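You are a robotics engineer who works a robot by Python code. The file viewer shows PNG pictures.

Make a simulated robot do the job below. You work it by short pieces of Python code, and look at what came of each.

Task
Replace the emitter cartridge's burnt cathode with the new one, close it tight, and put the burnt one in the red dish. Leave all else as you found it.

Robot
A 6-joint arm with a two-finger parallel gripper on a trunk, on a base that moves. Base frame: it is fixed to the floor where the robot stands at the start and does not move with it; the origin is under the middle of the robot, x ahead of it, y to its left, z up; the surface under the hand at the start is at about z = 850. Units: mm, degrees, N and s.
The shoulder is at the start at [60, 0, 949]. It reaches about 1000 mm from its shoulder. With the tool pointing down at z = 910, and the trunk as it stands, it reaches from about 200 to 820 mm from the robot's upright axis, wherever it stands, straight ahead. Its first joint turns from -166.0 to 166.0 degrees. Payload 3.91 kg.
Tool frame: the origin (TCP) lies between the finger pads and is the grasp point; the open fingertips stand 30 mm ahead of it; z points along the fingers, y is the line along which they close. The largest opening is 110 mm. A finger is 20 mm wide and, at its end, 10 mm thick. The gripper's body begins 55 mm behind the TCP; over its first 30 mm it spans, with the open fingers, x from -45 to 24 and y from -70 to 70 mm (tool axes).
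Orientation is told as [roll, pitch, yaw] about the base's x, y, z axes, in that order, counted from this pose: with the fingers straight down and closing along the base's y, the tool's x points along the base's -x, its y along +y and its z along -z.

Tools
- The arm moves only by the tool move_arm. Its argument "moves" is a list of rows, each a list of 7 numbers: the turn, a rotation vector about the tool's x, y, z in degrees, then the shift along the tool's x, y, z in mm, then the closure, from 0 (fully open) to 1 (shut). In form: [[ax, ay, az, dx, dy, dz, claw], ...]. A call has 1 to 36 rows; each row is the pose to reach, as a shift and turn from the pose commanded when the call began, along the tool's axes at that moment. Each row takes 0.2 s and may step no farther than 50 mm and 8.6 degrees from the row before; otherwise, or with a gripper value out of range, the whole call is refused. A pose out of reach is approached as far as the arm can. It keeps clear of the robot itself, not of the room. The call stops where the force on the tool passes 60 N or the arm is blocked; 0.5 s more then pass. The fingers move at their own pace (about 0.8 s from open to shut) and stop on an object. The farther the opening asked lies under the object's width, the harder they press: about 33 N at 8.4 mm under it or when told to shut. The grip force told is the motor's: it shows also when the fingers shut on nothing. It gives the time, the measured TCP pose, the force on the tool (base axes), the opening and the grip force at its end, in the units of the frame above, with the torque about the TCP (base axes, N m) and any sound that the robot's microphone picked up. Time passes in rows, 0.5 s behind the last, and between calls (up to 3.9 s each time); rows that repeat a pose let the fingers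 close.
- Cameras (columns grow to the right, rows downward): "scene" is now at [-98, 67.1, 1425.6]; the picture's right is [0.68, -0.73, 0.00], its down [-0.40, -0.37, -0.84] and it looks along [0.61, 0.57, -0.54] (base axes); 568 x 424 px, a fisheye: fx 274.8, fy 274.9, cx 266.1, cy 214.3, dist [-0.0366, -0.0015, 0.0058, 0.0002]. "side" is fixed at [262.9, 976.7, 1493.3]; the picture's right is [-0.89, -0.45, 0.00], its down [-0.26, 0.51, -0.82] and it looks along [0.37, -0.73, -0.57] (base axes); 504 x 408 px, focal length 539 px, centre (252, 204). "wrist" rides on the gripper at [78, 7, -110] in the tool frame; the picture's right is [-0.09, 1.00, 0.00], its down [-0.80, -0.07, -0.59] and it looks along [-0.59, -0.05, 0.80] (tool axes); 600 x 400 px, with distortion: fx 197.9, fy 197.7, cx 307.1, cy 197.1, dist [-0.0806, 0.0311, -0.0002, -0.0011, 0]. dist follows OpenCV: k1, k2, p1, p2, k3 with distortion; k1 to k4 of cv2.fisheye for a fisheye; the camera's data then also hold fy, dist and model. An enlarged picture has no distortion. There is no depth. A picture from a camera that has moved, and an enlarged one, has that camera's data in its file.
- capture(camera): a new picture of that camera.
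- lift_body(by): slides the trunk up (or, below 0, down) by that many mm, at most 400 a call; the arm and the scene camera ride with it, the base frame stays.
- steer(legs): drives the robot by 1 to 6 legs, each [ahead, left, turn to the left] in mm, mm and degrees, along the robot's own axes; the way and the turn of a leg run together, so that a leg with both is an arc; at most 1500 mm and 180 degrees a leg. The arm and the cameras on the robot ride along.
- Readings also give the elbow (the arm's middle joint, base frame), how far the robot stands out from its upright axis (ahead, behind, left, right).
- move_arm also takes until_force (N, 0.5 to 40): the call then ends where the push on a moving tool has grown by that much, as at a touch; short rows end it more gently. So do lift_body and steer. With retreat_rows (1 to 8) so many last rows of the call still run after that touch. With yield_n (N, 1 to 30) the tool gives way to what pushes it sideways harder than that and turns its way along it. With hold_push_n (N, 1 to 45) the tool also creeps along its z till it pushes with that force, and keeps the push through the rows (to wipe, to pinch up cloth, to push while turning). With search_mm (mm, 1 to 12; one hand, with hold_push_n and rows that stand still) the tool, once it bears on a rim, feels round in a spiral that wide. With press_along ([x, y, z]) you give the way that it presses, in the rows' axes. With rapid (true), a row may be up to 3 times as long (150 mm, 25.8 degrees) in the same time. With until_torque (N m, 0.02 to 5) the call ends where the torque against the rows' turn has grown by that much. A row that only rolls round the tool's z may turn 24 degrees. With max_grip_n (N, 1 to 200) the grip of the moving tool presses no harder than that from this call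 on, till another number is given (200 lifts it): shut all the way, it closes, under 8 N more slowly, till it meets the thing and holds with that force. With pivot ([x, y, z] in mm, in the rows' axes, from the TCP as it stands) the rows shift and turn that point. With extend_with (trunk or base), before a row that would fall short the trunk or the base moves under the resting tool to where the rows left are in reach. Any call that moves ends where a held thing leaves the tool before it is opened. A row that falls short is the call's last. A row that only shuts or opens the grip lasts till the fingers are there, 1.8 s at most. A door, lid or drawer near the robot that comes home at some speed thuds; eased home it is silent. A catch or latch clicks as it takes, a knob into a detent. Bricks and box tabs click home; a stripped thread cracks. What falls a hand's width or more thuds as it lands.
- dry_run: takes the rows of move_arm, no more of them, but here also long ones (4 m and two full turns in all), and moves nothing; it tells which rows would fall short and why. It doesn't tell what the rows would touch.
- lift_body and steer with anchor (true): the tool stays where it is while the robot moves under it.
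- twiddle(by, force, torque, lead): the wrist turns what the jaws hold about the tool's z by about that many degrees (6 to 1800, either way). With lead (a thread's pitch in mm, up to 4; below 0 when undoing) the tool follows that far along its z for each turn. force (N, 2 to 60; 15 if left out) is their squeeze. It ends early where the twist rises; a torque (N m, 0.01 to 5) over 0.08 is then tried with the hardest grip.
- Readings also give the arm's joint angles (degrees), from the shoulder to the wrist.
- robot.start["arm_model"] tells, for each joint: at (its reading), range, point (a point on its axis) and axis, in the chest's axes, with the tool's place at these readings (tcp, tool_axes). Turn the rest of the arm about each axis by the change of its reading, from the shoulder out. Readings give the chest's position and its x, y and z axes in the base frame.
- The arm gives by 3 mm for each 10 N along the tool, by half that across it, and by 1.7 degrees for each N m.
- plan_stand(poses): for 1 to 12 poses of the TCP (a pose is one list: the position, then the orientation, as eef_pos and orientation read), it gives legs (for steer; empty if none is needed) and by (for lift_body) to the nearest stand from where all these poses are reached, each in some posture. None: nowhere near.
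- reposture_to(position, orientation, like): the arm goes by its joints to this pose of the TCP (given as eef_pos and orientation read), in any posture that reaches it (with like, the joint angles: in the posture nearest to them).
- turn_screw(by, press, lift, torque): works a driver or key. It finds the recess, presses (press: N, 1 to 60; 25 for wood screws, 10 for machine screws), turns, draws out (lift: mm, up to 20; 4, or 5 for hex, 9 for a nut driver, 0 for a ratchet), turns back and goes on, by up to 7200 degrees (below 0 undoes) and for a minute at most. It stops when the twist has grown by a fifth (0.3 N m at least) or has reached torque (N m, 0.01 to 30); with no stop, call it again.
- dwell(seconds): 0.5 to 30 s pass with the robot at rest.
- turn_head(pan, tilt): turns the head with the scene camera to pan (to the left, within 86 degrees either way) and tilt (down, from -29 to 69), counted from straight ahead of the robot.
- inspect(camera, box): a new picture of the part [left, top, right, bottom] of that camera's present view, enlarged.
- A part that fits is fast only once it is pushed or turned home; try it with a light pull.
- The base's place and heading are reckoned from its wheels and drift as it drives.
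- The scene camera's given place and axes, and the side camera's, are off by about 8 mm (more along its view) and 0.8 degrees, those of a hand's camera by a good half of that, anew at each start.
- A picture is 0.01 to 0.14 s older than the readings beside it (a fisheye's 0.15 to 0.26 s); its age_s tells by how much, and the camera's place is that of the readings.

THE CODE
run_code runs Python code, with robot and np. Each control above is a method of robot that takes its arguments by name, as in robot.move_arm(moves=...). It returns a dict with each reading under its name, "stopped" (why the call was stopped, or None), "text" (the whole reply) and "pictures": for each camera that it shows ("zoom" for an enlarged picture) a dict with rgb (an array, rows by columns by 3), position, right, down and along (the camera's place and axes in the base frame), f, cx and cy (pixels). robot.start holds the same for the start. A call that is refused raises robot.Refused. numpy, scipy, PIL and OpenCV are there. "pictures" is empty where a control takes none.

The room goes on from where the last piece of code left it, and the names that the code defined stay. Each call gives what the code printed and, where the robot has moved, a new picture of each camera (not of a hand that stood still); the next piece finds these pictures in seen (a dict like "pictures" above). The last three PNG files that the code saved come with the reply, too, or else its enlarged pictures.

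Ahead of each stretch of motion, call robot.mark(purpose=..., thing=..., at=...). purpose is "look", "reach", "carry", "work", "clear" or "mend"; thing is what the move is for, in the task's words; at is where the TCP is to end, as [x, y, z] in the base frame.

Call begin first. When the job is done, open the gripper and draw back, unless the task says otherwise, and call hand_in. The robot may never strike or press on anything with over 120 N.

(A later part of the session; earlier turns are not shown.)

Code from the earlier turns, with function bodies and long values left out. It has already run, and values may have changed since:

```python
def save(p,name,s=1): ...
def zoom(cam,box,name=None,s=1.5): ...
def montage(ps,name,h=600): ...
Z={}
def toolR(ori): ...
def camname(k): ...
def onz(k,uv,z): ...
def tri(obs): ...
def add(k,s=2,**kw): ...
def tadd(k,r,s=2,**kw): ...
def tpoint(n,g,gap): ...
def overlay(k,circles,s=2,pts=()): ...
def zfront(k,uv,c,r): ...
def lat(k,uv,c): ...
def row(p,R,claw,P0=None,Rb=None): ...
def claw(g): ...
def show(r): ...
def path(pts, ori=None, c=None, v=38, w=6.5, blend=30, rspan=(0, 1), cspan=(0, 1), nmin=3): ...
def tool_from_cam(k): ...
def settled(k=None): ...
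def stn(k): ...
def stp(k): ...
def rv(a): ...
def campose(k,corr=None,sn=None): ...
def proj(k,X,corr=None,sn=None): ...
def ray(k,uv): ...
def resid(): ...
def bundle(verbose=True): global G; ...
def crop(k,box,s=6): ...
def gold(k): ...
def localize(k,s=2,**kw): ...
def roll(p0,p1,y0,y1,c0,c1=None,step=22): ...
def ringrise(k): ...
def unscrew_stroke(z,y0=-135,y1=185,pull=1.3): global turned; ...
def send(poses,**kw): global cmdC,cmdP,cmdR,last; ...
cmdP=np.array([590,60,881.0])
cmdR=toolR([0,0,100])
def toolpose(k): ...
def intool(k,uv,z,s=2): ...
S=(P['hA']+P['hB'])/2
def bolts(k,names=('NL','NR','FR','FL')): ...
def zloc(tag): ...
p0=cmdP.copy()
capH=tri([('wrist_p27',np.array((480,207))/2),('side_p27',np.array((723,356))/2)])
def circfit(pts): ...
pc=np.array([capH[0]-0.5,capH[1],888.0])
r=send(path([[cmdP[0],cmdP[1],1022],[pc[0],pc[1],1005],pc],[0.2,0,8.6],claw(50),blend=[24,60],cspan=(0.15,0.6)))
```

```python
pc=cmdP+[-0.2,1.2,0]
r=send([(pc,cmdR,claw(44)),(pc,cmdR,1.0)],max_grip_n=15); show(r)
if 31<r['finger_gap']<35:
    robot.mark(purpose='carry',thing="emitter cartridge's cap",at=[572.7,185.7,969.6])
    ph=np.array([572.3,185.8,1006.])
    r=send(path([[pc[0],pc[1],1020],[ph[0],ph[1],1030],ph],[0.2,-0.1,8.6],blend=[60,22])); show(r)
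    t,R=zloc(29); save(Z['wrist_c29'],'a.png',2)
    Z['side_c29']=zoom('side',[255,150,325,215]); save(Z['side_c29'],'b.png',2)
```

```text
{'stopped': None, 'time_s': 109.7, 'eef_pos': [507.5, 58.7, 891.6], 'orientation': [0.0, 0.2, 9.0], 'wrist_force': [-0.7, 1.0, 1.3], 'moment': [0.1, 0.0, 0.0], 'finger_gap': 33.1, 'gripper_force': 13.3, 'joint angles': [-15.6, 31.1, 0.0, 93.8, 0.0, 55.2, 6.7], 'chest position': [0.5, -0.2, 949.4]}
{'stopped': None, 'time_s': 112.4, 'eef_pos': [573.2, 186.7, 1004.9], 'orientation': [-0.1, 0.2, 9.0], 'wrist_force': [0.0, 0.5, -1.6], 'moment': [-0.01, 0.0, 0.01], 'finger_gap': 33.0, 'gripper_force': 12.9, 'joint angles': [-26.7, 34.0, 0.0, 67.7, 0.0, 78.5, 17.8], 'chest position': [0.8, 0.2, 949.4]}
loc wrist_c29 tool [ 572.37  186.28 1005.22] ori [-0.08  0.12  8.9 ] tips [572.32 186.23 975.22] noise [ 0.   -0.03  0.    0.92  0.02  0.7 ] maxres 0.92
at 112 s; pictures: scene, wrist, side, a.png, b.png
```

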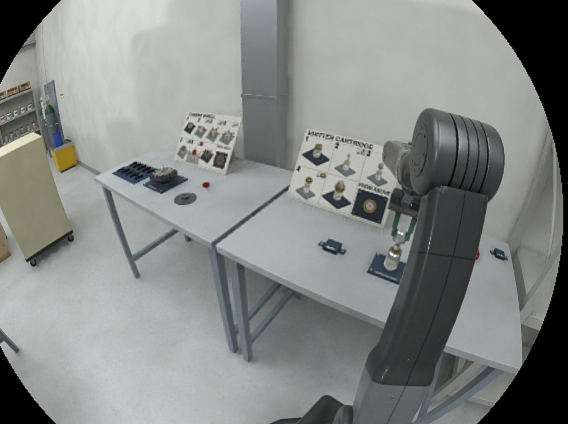

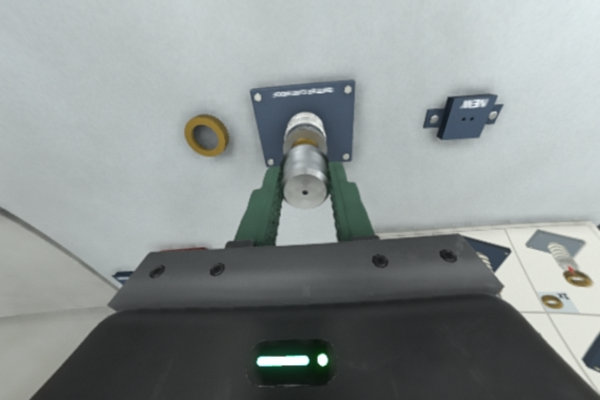

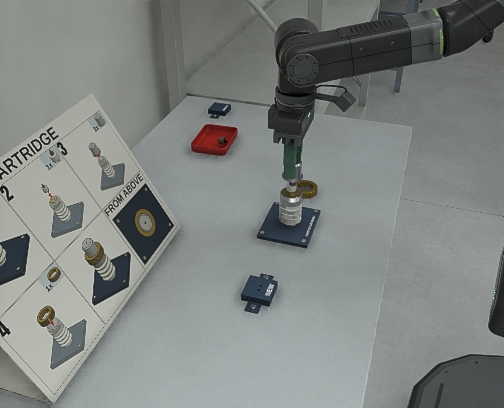

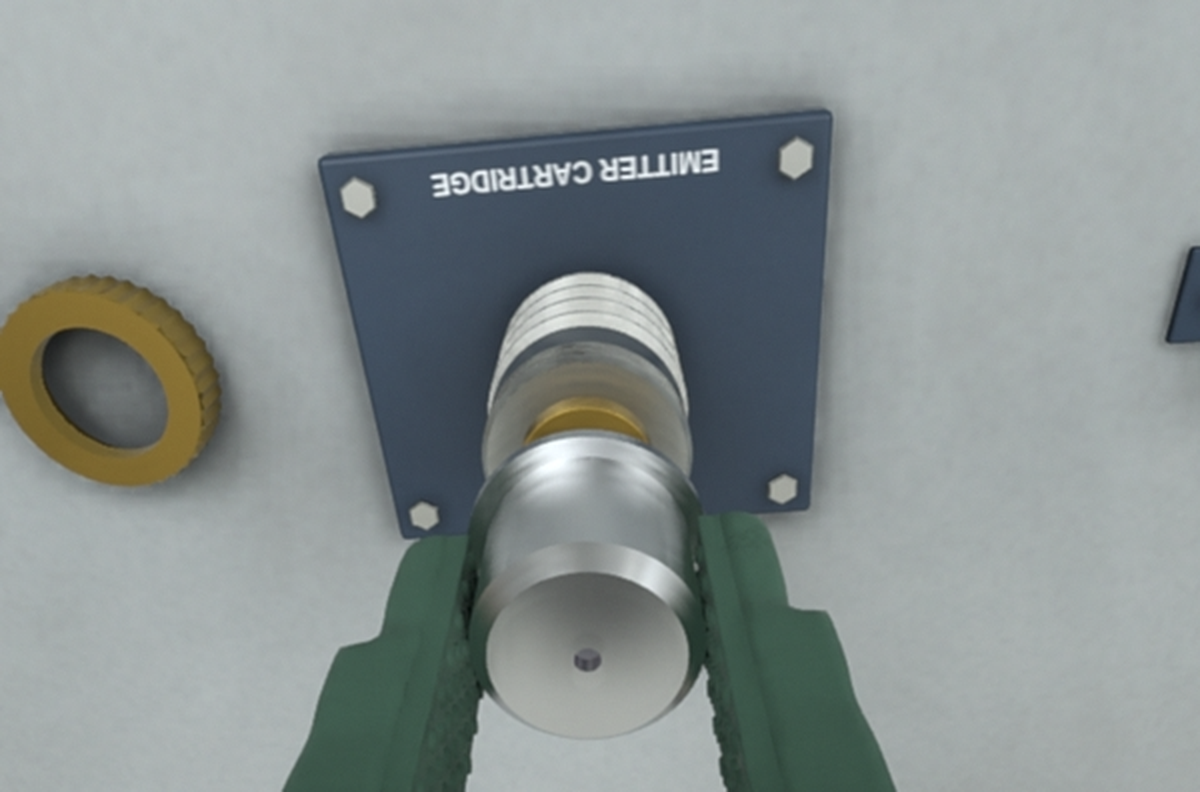

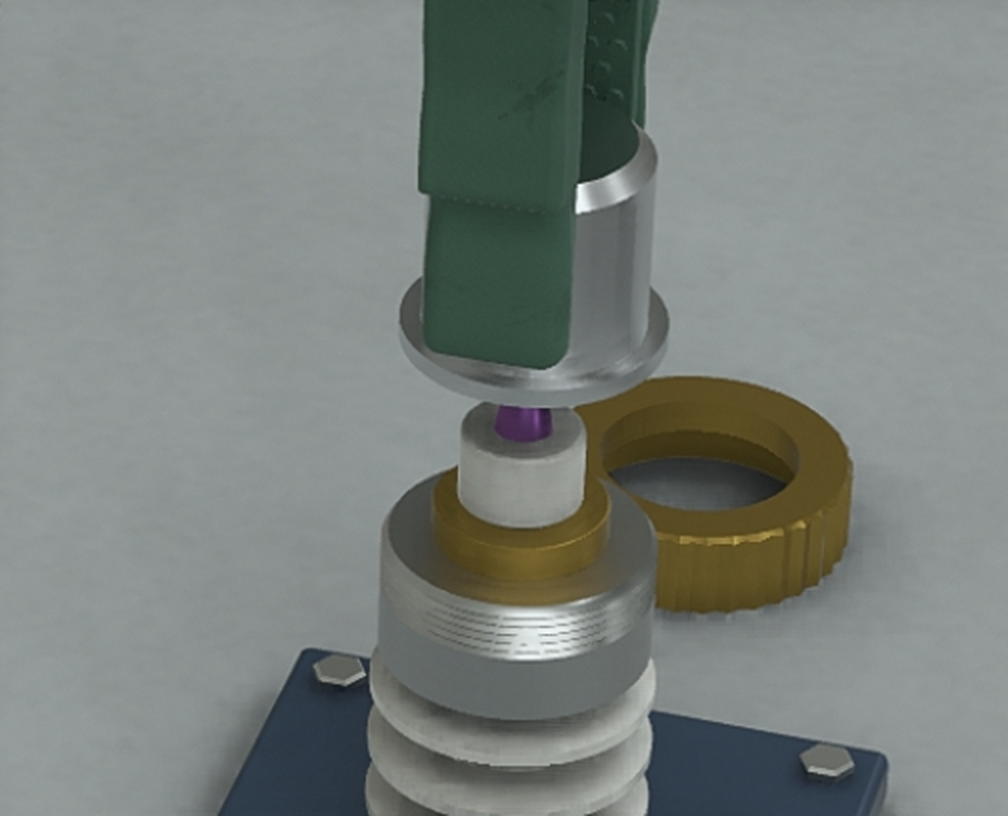

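```python
ct=intool('wrist_c29',(587.5,660),6.9); print(ct); e=t+R@np.array([ct[0],ct[1],40.6])-S; print(e)
p0=cmdP-np.r_[0.7*e[:2],0]
r=send([(np.array([*p0[:2],z]),cmdR,1.0) for z in (1003,998,993,988,984,981,978.5,977,975.5,974,972.5,971,969.5,968,966.5)],until_force=4); show(r); cmdP[:2]=p0[:2]; print(cmdP)
Z['wrist_c30']=zoom('wrist',[215,60,400,220]); t,R=localize('wrist_c30',**bolts('wrist_c30',('NL','NR','FL'))); print(t+R@ct); save(Z['wrist_c30'],'a.png',2)
Z['side_c30']=zoom('side',[255,150,325,215]); save(Z['side_c30'],'b.png',2)
```

```text
[0.58256533 0.02251552 6.9       ]
[-0.95197428  0.61983282 30.11718929]
{'stopped': "stopped in row 15: the force on the tool changed by as much as was asked; the commanded pose now lies on the row's line, as far along as the tool got", 'time_s': 115.9, 'eef_pos': [574.3, 184.2, 970.9], 'orientation': [-0.1, 0.3, 9.0], 'wrist_force': [-1.7, 0.1, 0.0], 'moment': [0.06, 0.04, 0.02], 'finger_gap': 33.0, 'gripper_force': 12.9, 'joint angles': [-26.5, 35.9, 0.0, 70.7, 0.0, 73.7, 17.5], 'chest position': [0.7, 0.3, 949.4]}
[572.96638199 185.36611703 969.66415778]
loc wrist_c30 tool [573.35 185.16 969.54] ori [0.04 0.09 8.94] tips [573.3  185.18 939.54] noise [ 0.   -0.   -0.01 -0.47 -0.19 -0.54] maxres 0.54
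[572.75639142 185.098756   962.63734282]
at 116 s; pictures: scene, wrist, side, a.png, b.png
```

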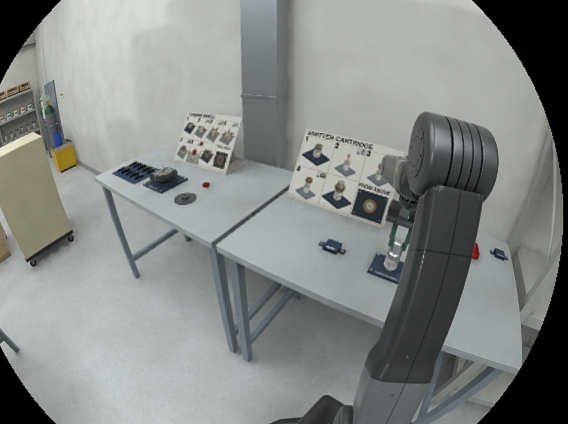

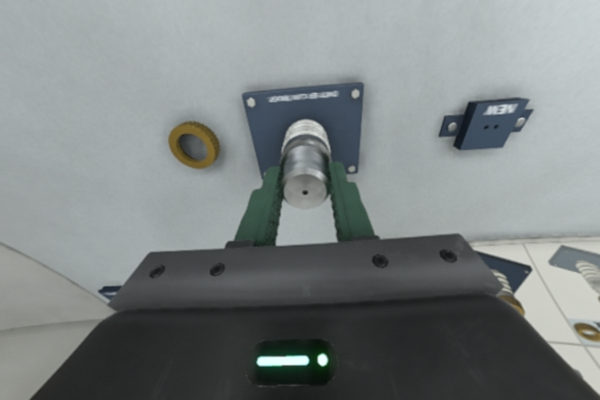

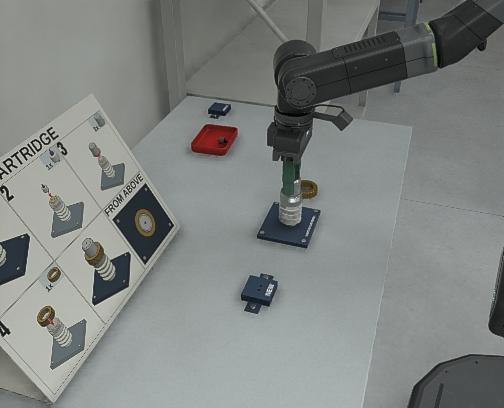

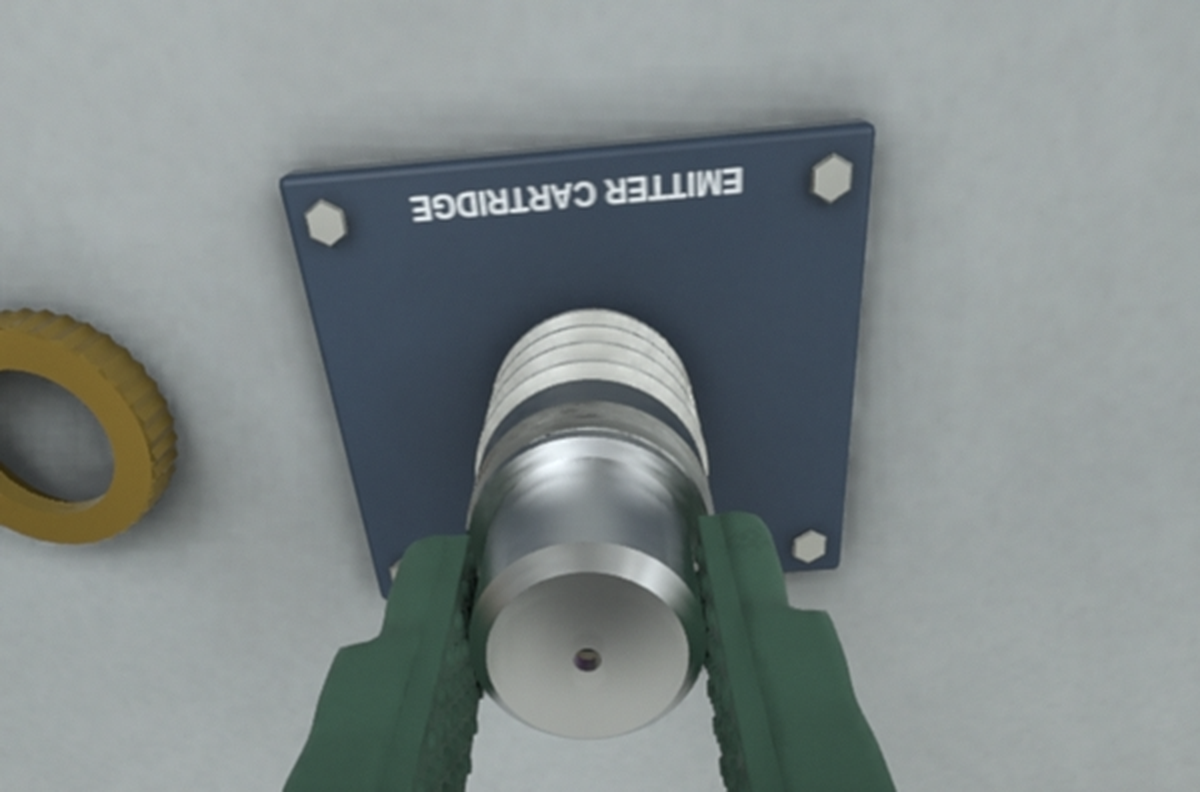

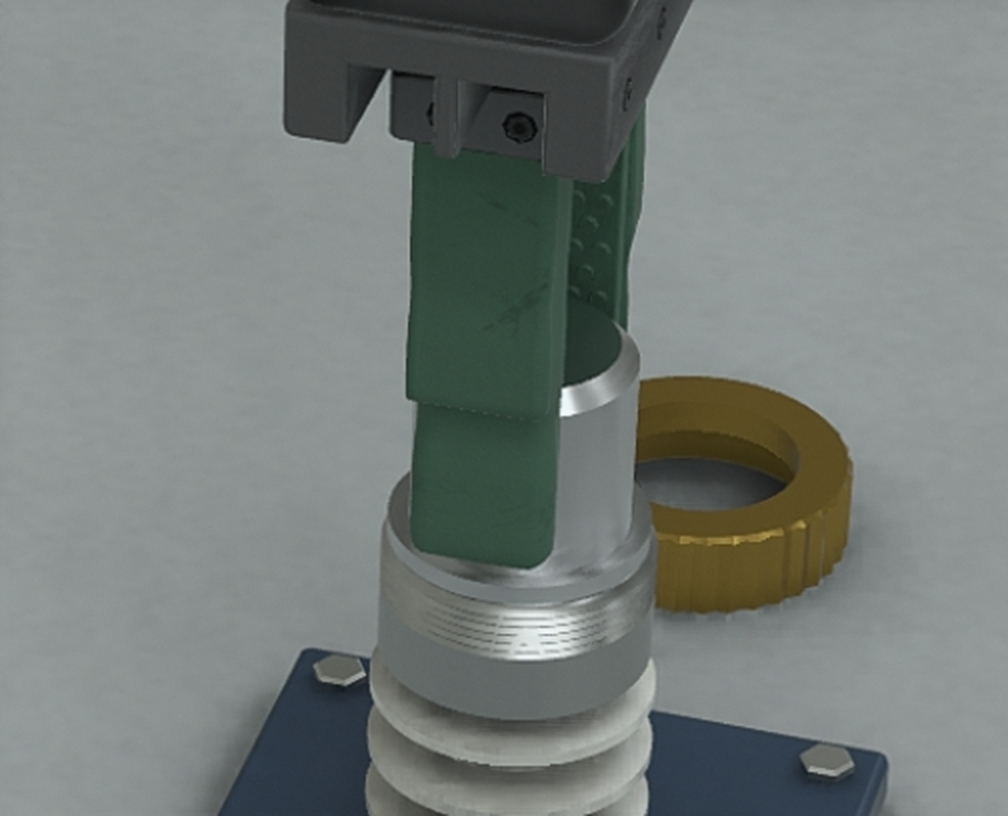

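```python
robot.mark(purpose='clear',thing="emitter cartridge's cap",at=[573,185.4,1010])
r=send([(cmdP,cmdR,claw(50))]); show(r)
robot.mark(purpose='reach',thing="emitter cartridge's ring nut",at=[590.5,58.5,881])
pr=np.array([590.2,59.4,880.6])
r=send(path([[cmdP[0],cmdP[1],1026],[pr[0],pr[1],1010],pr],[0,-0.1,100],claw(68),blend=[24,55],w=8.3,rspan=(0.08,0.92),cspan=(0.15,0.6))); show(r)
Z['wrist_c31']=zoom('wrist',[215,75,400,235]); save(Z['wrist_c31'],'a.png',2); print(cmdP,settled('wrist_c31'))
Z['side_c31']=zoom('side',[245,165,335,255]); save(Z['side_c31'],'b.png',2)
```

```text
{'stopped': None, 'time_s': 117.2, 'eef_pos': [574.6, 184.1, 970.5], 'orientation': [-0.1, 0.3, 9.0], 'wrist_force': [-0.6, 0.0, 1.1], 'moment': [-0.05, -0.02, -0.01], 'finger_gap': 50.1, 'gripper_force': 0.0, 'joint angles': [-26.5, 35.9, 0.0, 70.7, 0.0, 73.7, 17.5], 'chest position': [0.8, 0.2, 949.4]}
{'stopped': None, 'time_s': 121.4, 'eef_pos': [590.1, 57.4, 882.9], 'orientation': [0.3, 0.2, 100.2], 'wrist_force': [0.5, -0.3, 0.4], 'moment': [0.03, -0.01, -0.03], 'finger_gap': 67.2, 'gripper_force': 0.0, 'joint angles': [-13.2, 40.4, 0.0, 79.1, -0.2, 60.7, -86.8], 'chest position': [1.0, -0.1, 949.4]}
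[590.2  59.4 880.6] {'eef_pos': array([590.58976682,  57.49717874, 882.82822458]), 'orientation': array([  0.19104221,   0.10919082, 100.10371798]), 'finger_gap': 67.2}
at 121 s; pictures: scene, wrist, side, a.png, b.png
```

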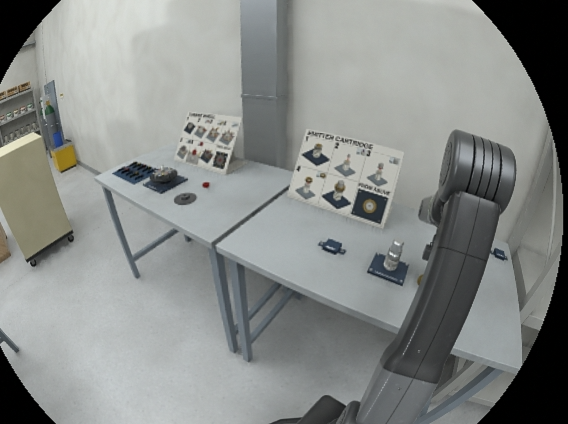

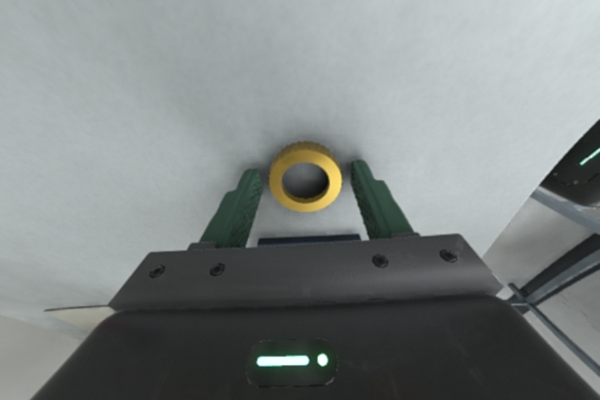

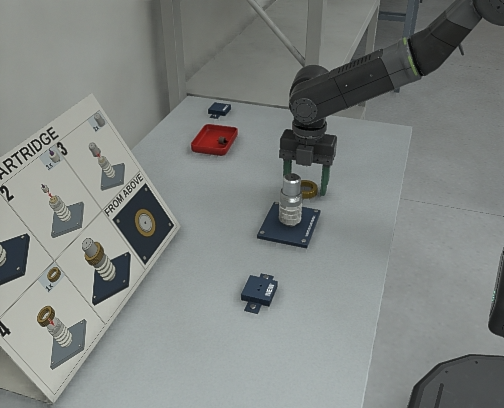

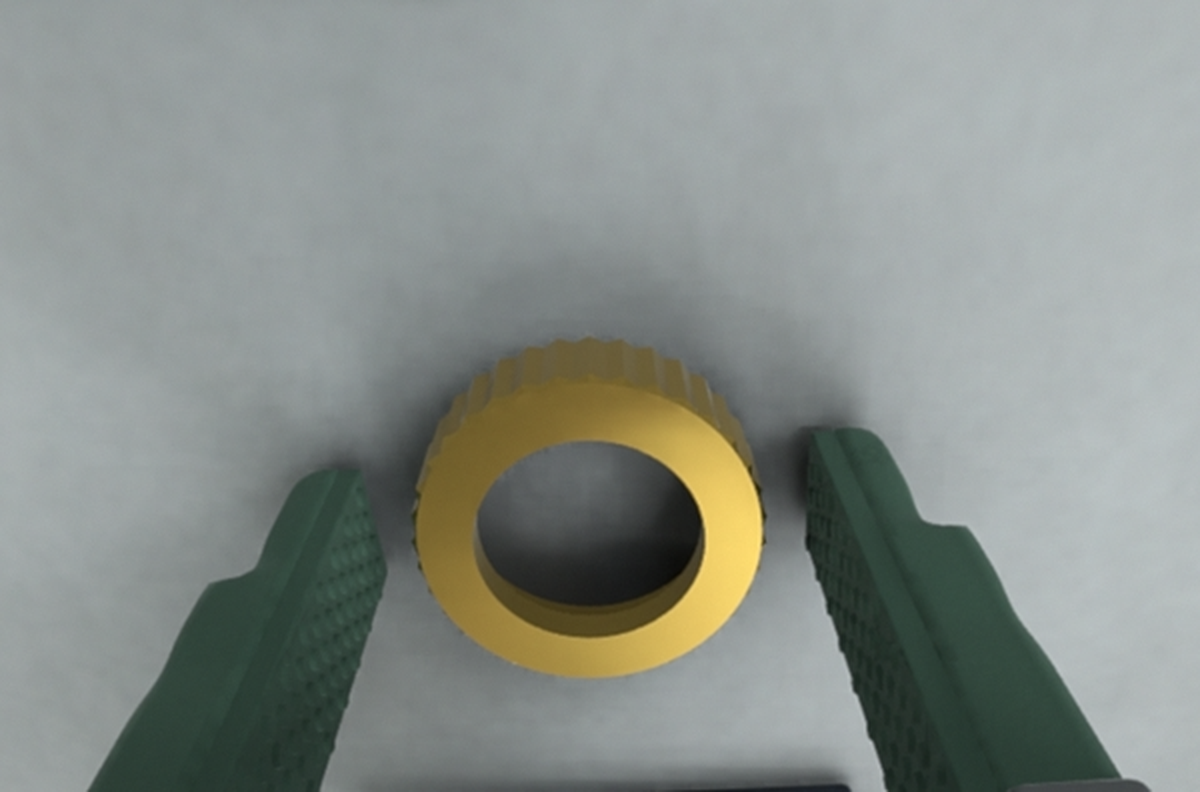

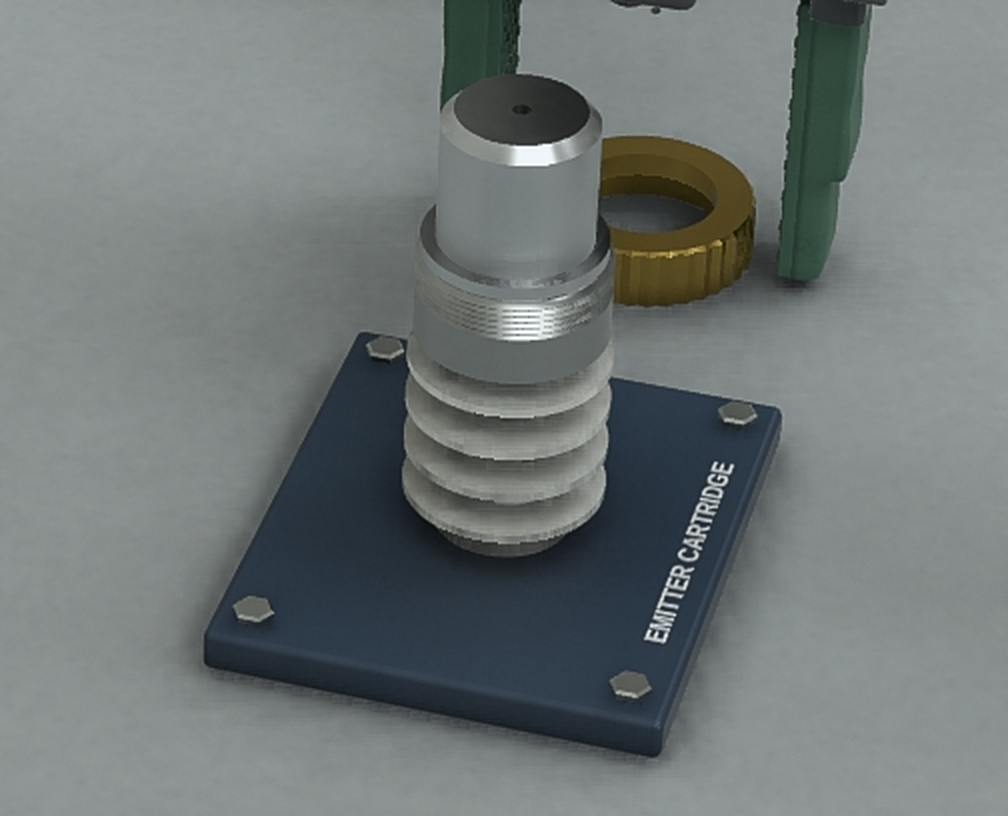

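```python
pr=cmdP-[0,0,0.5]
r=send([(pr,cmdR,claw(62)),(pr,cmdR,1.0)],max_grip_n=20); show(r)
if 50<r['finger_gap']<54:
    robot.mark(purpose='carry',thing="emitter cartridge's ring nut",at=[572.7,185.6,961])
    ph=np.array([572.4,185.7,1001.])
    r=send(path([[pr[0],pr[1],1018],[ph[0],ph[1],1026],ph],[0,0,185],blend=[60,22],w=8.3,rspan=(0.08,0.92))); show(r)
    Z['wrist_c32']=zoom('wrist',[215,75,400,235]); save(Z['wrist_c32'],'a.png',2)
    t,R=localize('wrist_c32',**bolts('wrist_c32',('FL','FR','NR')))
    Z['side_c32']=zoom('side',[245,140,335,235]); save(Z['side_c32'],'b.png',2)
```

```text
{'stopped': None, 'time_s': 122.6, 'eef_pos': [590.2, 56.5, 881.8], 'orientation': [0.4, 0.2, 100.2], 'wrist_force': [0.0, 0.0, 1.5], 'moment': [0.03, -0.05, 0.03], 'finger_gap': 52.5, 'gripper_force': 20.3, 'joint angles': [-13.2, 40.5, 0.0, 79.0, -0.3, 60.7, -86.9], 'chest position': [0.9, -0.1, 949.4]}
{'stopped': None, 'time_s': 126.9, 'eef_pos': [574.4, 183.8, 1002.9], 'orientation': [0.1, -0.5, -174.6], 'wrist_force': [-0.1, -0.5, -2.0], 'moment': [-0.01, 0.04, 0.0], 'finger_gap': 52.5, 'gripper_force': 20.3, 'joint angles': [-26.7, 34.3, 0.0, 67.8, -0.1, 78.3, -158.6], 'chest position': [0.8, 0.2, 949.4]}
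loc wrist_c32 tool [ 573.43  186.25 1002.07] ori [   0.29   -0.46 -174.79] tips [573.2  186.08 972.07] noise [-0.    0.02 -0.   -0.99 -0.01 -0.8 ] maxres 0.99
at 127 s; pictures: scene, wrist, side, a.png, b.png
```

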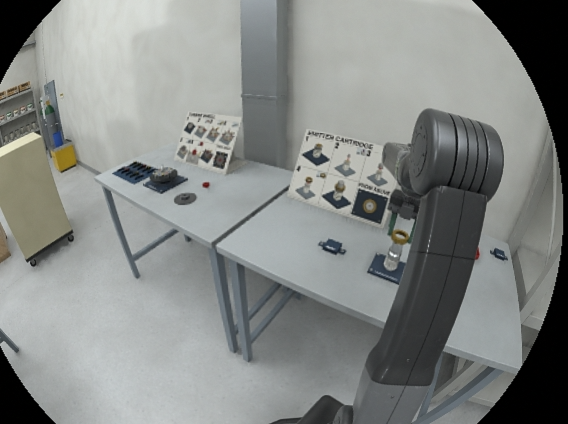

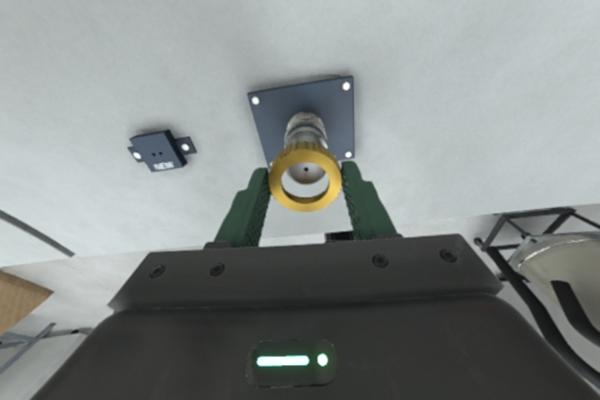

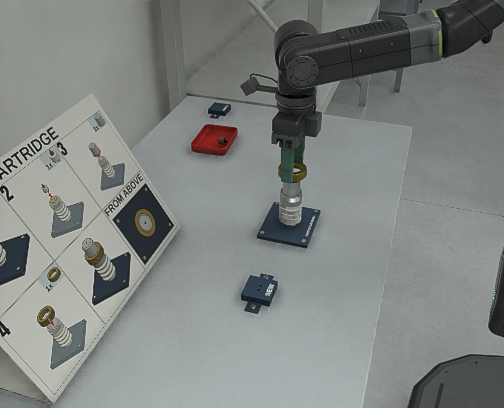

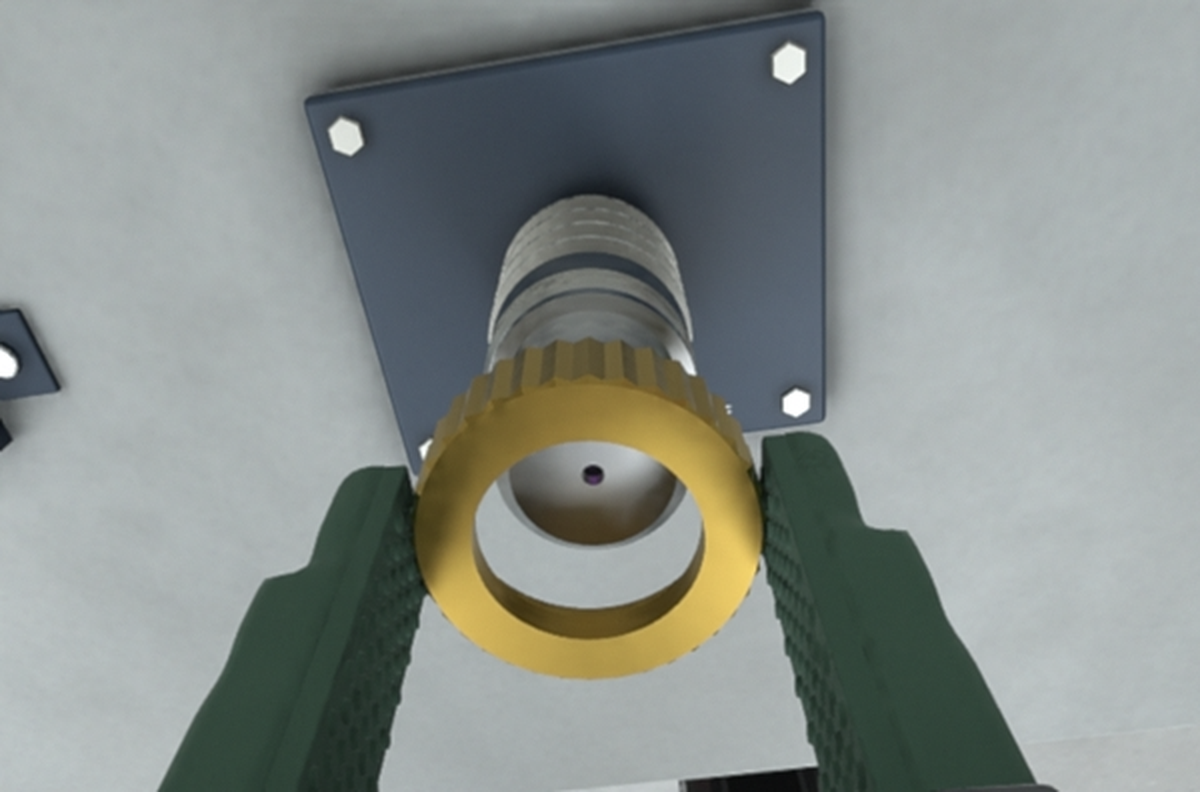

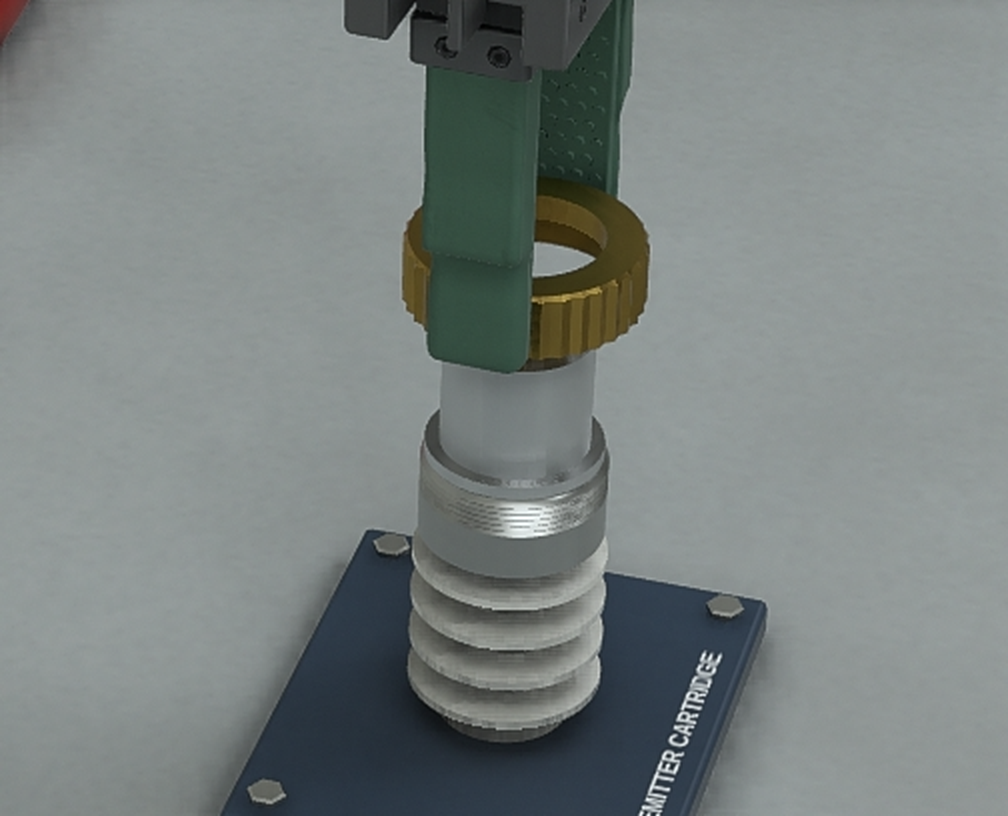

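```python
rc,dia=circfit([intool('wrist_c32',uv,19.3) for uv in [(590,441),(474,535),(705,540),(590,638)]]); print(rc,dia)
rt=np.array([*rc,33.3]); print('ring',t+R@rt, 'side lat',(lat('side_c32',(402,260),S[:2])+lat('side_c32',(650,260),S[:2]))/2)
Rr=toolR([-0.1,0.2,185]); p0=np.array([572.3,185.6])
r=send([(np.array([*p0,z]),Rr,1.0) for z in (998,994,990,987,984,981,977,973,969.5,967,965,963.5,962,960.5,959,957.5,956)],until_force=5); print(r['text']); cmdP[:2]=p0; print(cmdP)
Z['wrist_c33']=zoom('wrist',[215,75,400,235]); save(Z['wrist_c33'],'a.png',2); print(settled('wrist_c33'))
Z['side_c33']=zoom('side',[245,165,335,255]); print(ringrise('side_c33')); montage([crop(k,(185,50,335,200),4) for k in ('side_c6','side_c7','side_c33')],'b.png',600)
```

```text
[-0.96458322  0.0501517 ] 34.62341609018003
ring [572.22051647 185.92181226 968.77725171] side lat -0.19204712266184032
time_s: 130.5
eef_pos: [572.8, 184.7, 962.1]
orientation: [0.3, 0.3, -174.7]
wrist_force: [0.3, -1.6, -0.7]
moment: [-0.03, -0.03, 0.01]
finger_gap: 52.5
gripper_force: 20.3
joint angles: [-26.9, 36.1, 0.0, 72.1, -0.5, 71.7, -158.2]
elbow: [250.6, 98.1, 1326.9]
joints allow a turn about the tool's z of: [330.0, -10.0]
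trunk travel left (down, up): [-364.0, 176.0]
robot x, y, heading: [2.1, -2.0, -0.1]
stands out: [675.0, 280.0, 296.0, 280.0]
chest position: [0.9, -0.0, 949.4]
chest axes: [[1.0, -0.0001, -0.0012], [0.0001, 1.0, -0.0005], [0.0012, 0.0005, 1.0]]
head pan, tilt: [43.0, 33.0]
stopped in row 16: the force on the tool changed by as much as was asked; the commanded pose now lies on the row's line, as far along as the tool got
[572.3      185.6      960.240576]
{'eef_pos': array([572.47736546, 184.42367585, 959.98434455]), 'orientation': array([   0.51949012,    0.19285187, -174.85760437]), 'finger_gap': 52.5}
[4.45 1.01 4.48 4.38]
at 131 s; pictures: scene, wrist, side, a.png, b.png
```

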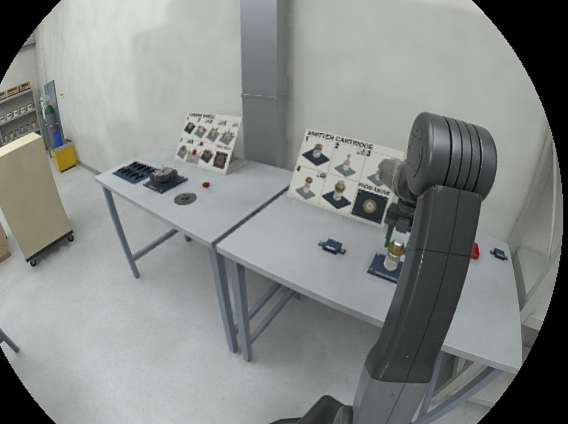

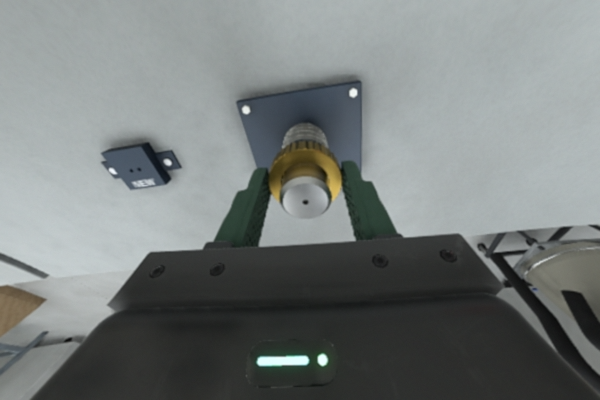

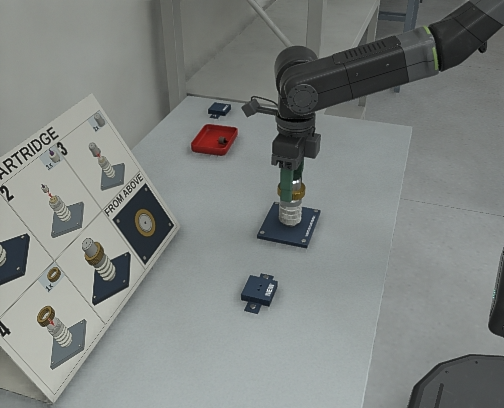

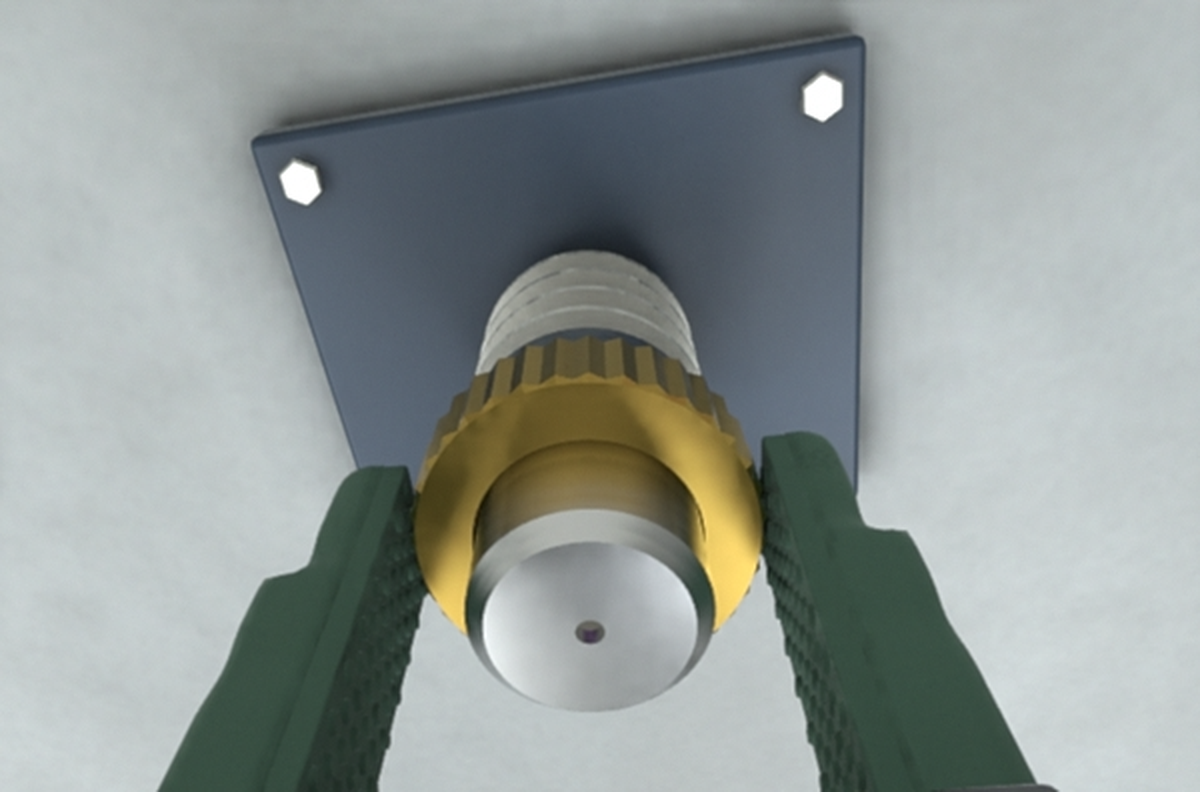

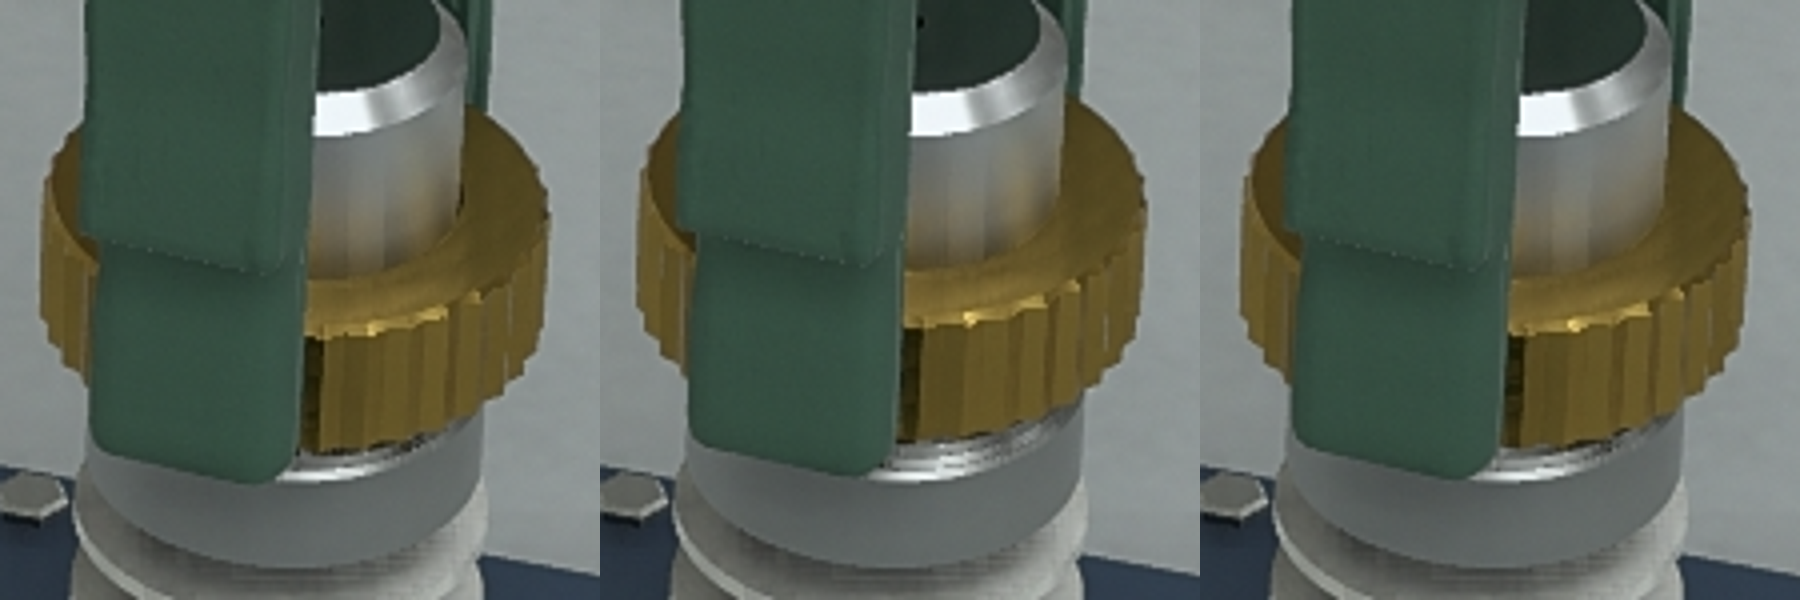

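```python
robot.mark(purpose='work',thing="emitter cartridge's ring nut",at=[572.5,185.6,956])
def screw_poses(cen0,cen1,z0,y0,y1,off,push=1.3,step=21,tilt=(0,0)):
    n=int(np.ceil(abs(y1-y0)/step))+2
    w=np.ones(n); w[0]=w[-1]=0.35
    if n>4: w[1]=w[-2]=0.7
    u=np.cumsum(w)/w.sum(); out=[]
    for i,t in enumerate(u):
        y=y0+(y1-y0)*t; R=toolR([0,0,y]); c=np.array(cen0)+(np.array(cen1)-cen0)*min(1,3*t)
        z=z0-push*min(1,(i+1)/2)-1.5*(y0-y)/360
        out.append((np.array([*c,z])-R@np.array([*off,0]),R,1.0))
    return out
off=np.array([-0.9,0.0]); cen0=(cmdP+cmdR@np.array([*off,0]))[:2]; CC=np.array([572.1,185.6]); print(cen0)
r=send(screw_poses(cen0,CC,cmdP[2],185,-135,off,push=1.6),until_torque=0.25); print(r['text']); print(cmdP)
Z['side_c34']=zoom('side',[245,165,335,255]); print(ringrise('side_c34')); save(Z['side_c34'],'b.png',2)
Z['wrist_c34']=zoom('wrist',[215,60,400,235]); save(Z['wrist_c34'],'a.png',2); print(settled('wrist_c34'))
```

```text
[571.40343023 185.52156031]
time_s: 134.5
eef_pos: [573.4, 185.8, 960.6]
orientation: [-0.1, -0.5, -134.8]
wrist_force: [2.5, -2.0, -0.2]
moment: [0.09, -0.03, 0.04]
finger_gap: 52.5
gripper_force: 19.9
joint angles: [-26.7, 36.4, 0.0, 71.6, -0.1, 72.3, 161.4]
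elbow: [252.7, 97.0, 1323.6]
joints allow a turn about the tool's z of: [10.0, -330.0]
trunk travel left (down, up): [-364.0, 176.0]
robot x, y, heading: [2.1, -2.0, -0.1]
stands out: [660.0, 280.0, 295.0, 280.0]
chest position: [1.0, 0.1, 949.3]
chest axes: [[1.0, -0.0001, -0.0014], [0.0001, 1.0, -0.0006], [0.0014, 0.0006, 1.0]]
head pan, tilt: [43.0, 33.0]
[572.7363961  186.2363961  957.30724266]
code25:4: RuntimeWarning: invalid value encountered in scalar divide
  g=np.clip(gold(k)/0.6,0,1); return np.array([float((g[40:200,x0:x0+6].mean(1)*np.arange(40,200)).sum()/g[40:200,x0:x0+6].mean(1).sum()) for x0 in (200,208,303,310)])
[ 3.14  3.21   nan -1.85]
{'eef_pos': array([572.57879724, 185.78208809, 958.47195487]), 'orientation': array([   0.00203251,   -0.48711176, -134.85914233]), 'finger_gap': 52.5}
at 134 s; pictures: scene, wrist, side, b.png, a.png
```

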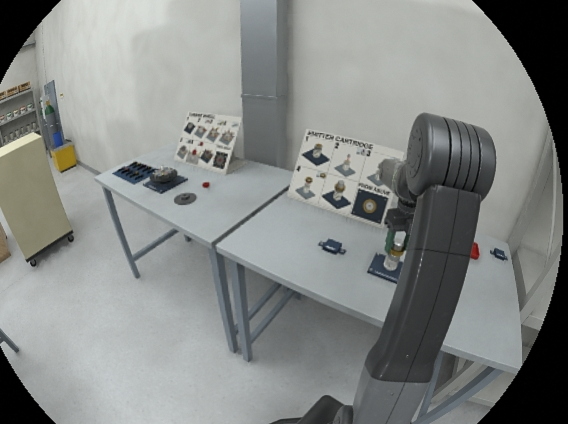

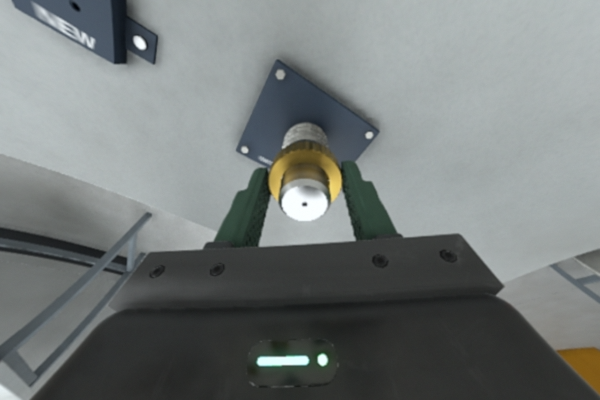

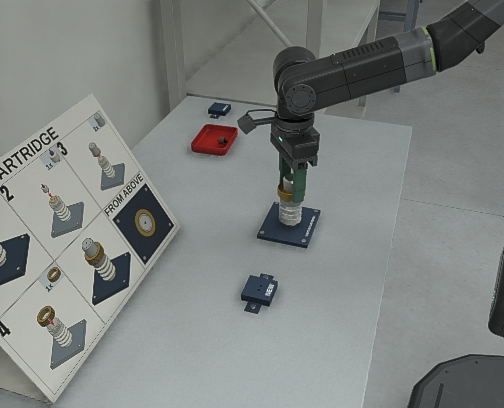

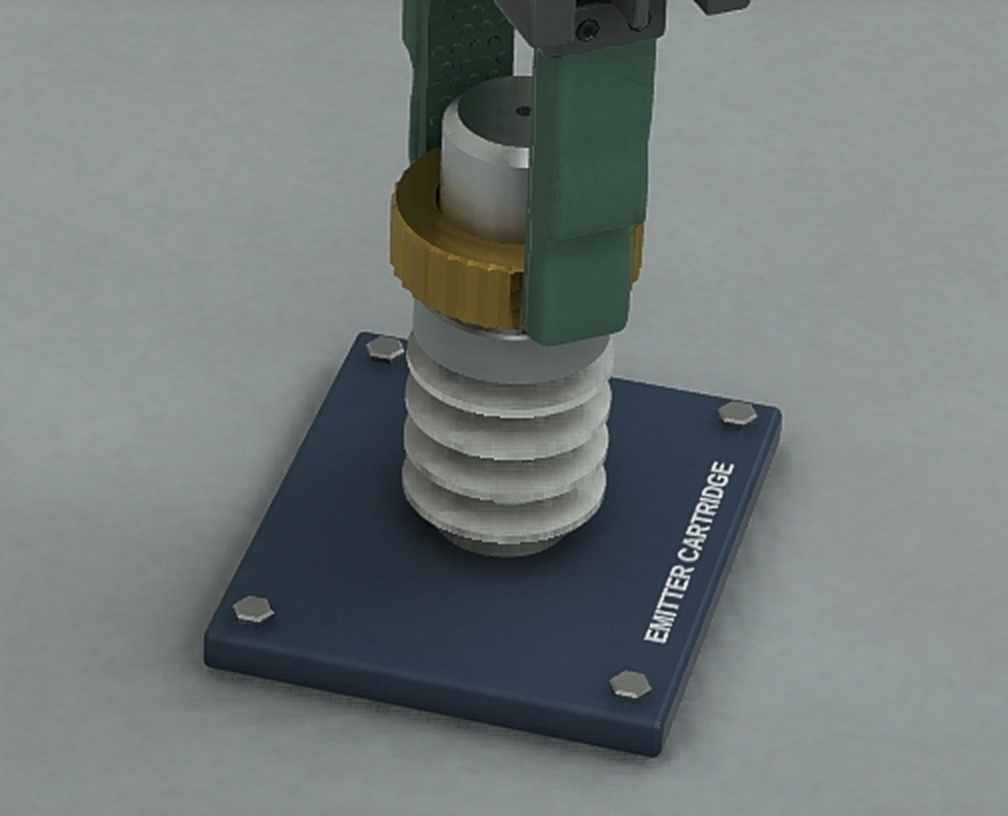

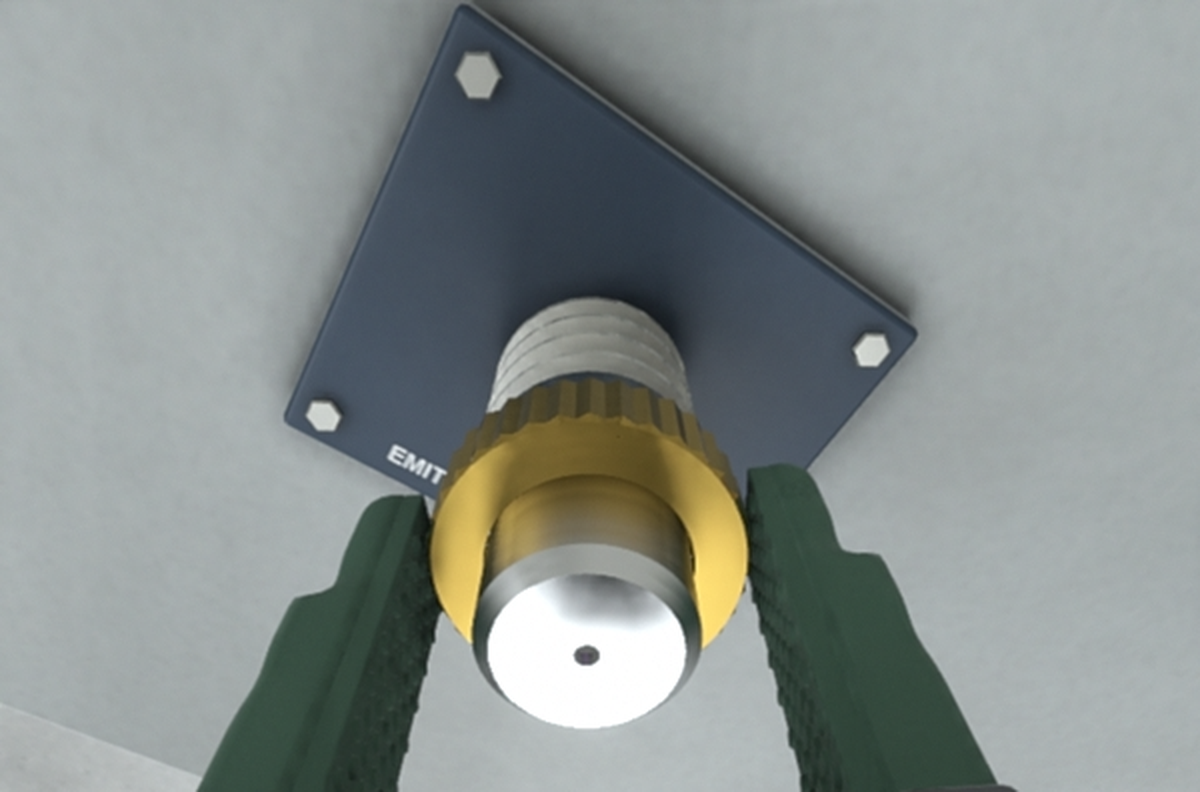

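```python
CC=np.array([572.4,185.5]); ycur=-135
def regrip(z,y=185,grip=20):
    global ycur
    pa=np.array([*CC,z])
    r=send([(cmdP,cmdR,claw(62))]+roll(cmdP,pa,ycur,y,claw(62))+[(pa,toolR([0,0,y]),1.0)],max_grip_n=grip); show(r); ycur=y
    return r
def tighten(y1,**kw):
    global ycur
    r=send(screw_poses(CC,CC,cmdP[2],ycur,y1,(0,0),push=0.5),until_torque=0.25); show(r); ycur=y1
    return r
r=regrip(957.3)
if not r['stopped']: r=tighten(-115)
Z['side_c35']=zoom('side',[245,165,335,255]); print(ringrise('side_c35'))
if not r['stopped']: r=regrip(956.0)
if not r['stopped']: r=tighten(-95)
Z['side_c36']=zoom('side',[245,165,335,255]); print(ringrise('side_c36')); save(Z['side_c36'],'b.png',2)
```

```text
{'stopped': None, 'time_s': 139.8, 'eef_pos': [573.6, 185.0, 958.7], 'orientation': [0.5, -0.2, -174.6], 'wrist_force': [-0.5, 0.1, -0.7], 'moment': [0.06, -0.04, 0.0], 'finger_gap': 52.2, 'gripper_force': 19.2, 'joint angles': [-26.8, 36.4, 0.0, 72.0, -0.4, 71.9, -158.4], 'chest position': [0.7, 0.2, 949.4]}
{'stopped': None, 'time_s': 143.6, 'eef_pos': [572.5, 184.7, 957.7], 'orientation': [-0.1, -0.2, -114.8], 'wrist_force': [-0.4, -0.1, -0.1], 'moment': [0.04, -0.07, 0.08], 'finger_gap': 52.0, 'gripper_force': 18.5, 'joint angles': [-26.6, 36.5, 0.0, 72.1, 0.0, 71.6, 141.4], 'chest position': [0.8, 0.2, 949.4]}
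[2.17 2.    nan  nan]
{'stopped': None, 'time_s': 148.5, 'eef_pos': [573.0, 184.5, 956.4], 'orientation': [0.5, 0.2, -174.7], 'wrist_force': [1.3, -2.6, 0.5], 'moment': [-0.08, -0.02, 0.0], 'finger_gap': 52.4, 'gripper_force': 19.4, 'joint angles': [-26.9, 36.4, 0.0, 72.3, -0.6, 71.2, -158.3], 'chest position': [1.0, -0.0, 949.4]}
{'stopped': None, 'time_s': 152.1, 'eef_pos': [573.4, 185.1, 955.3], 'orientation': [-0.1, -0.1, -94.8], 'wrist_force': [3.2, 2.6, 0.2], 'moment': [0.03, -0.05, 0.02], 'finger_gap': 52.4, 'gripper_force': 18.5, 'joint angles': [-26.6, 36.5, 0.0, 72.3, 0.0, 71.2, 121.4], 'chest position': [1.1, 0.4, 949.4]}
[1.03 0.88 4.72  nan]
at 152 s; pictures: scene, wrist, side, b.png
```

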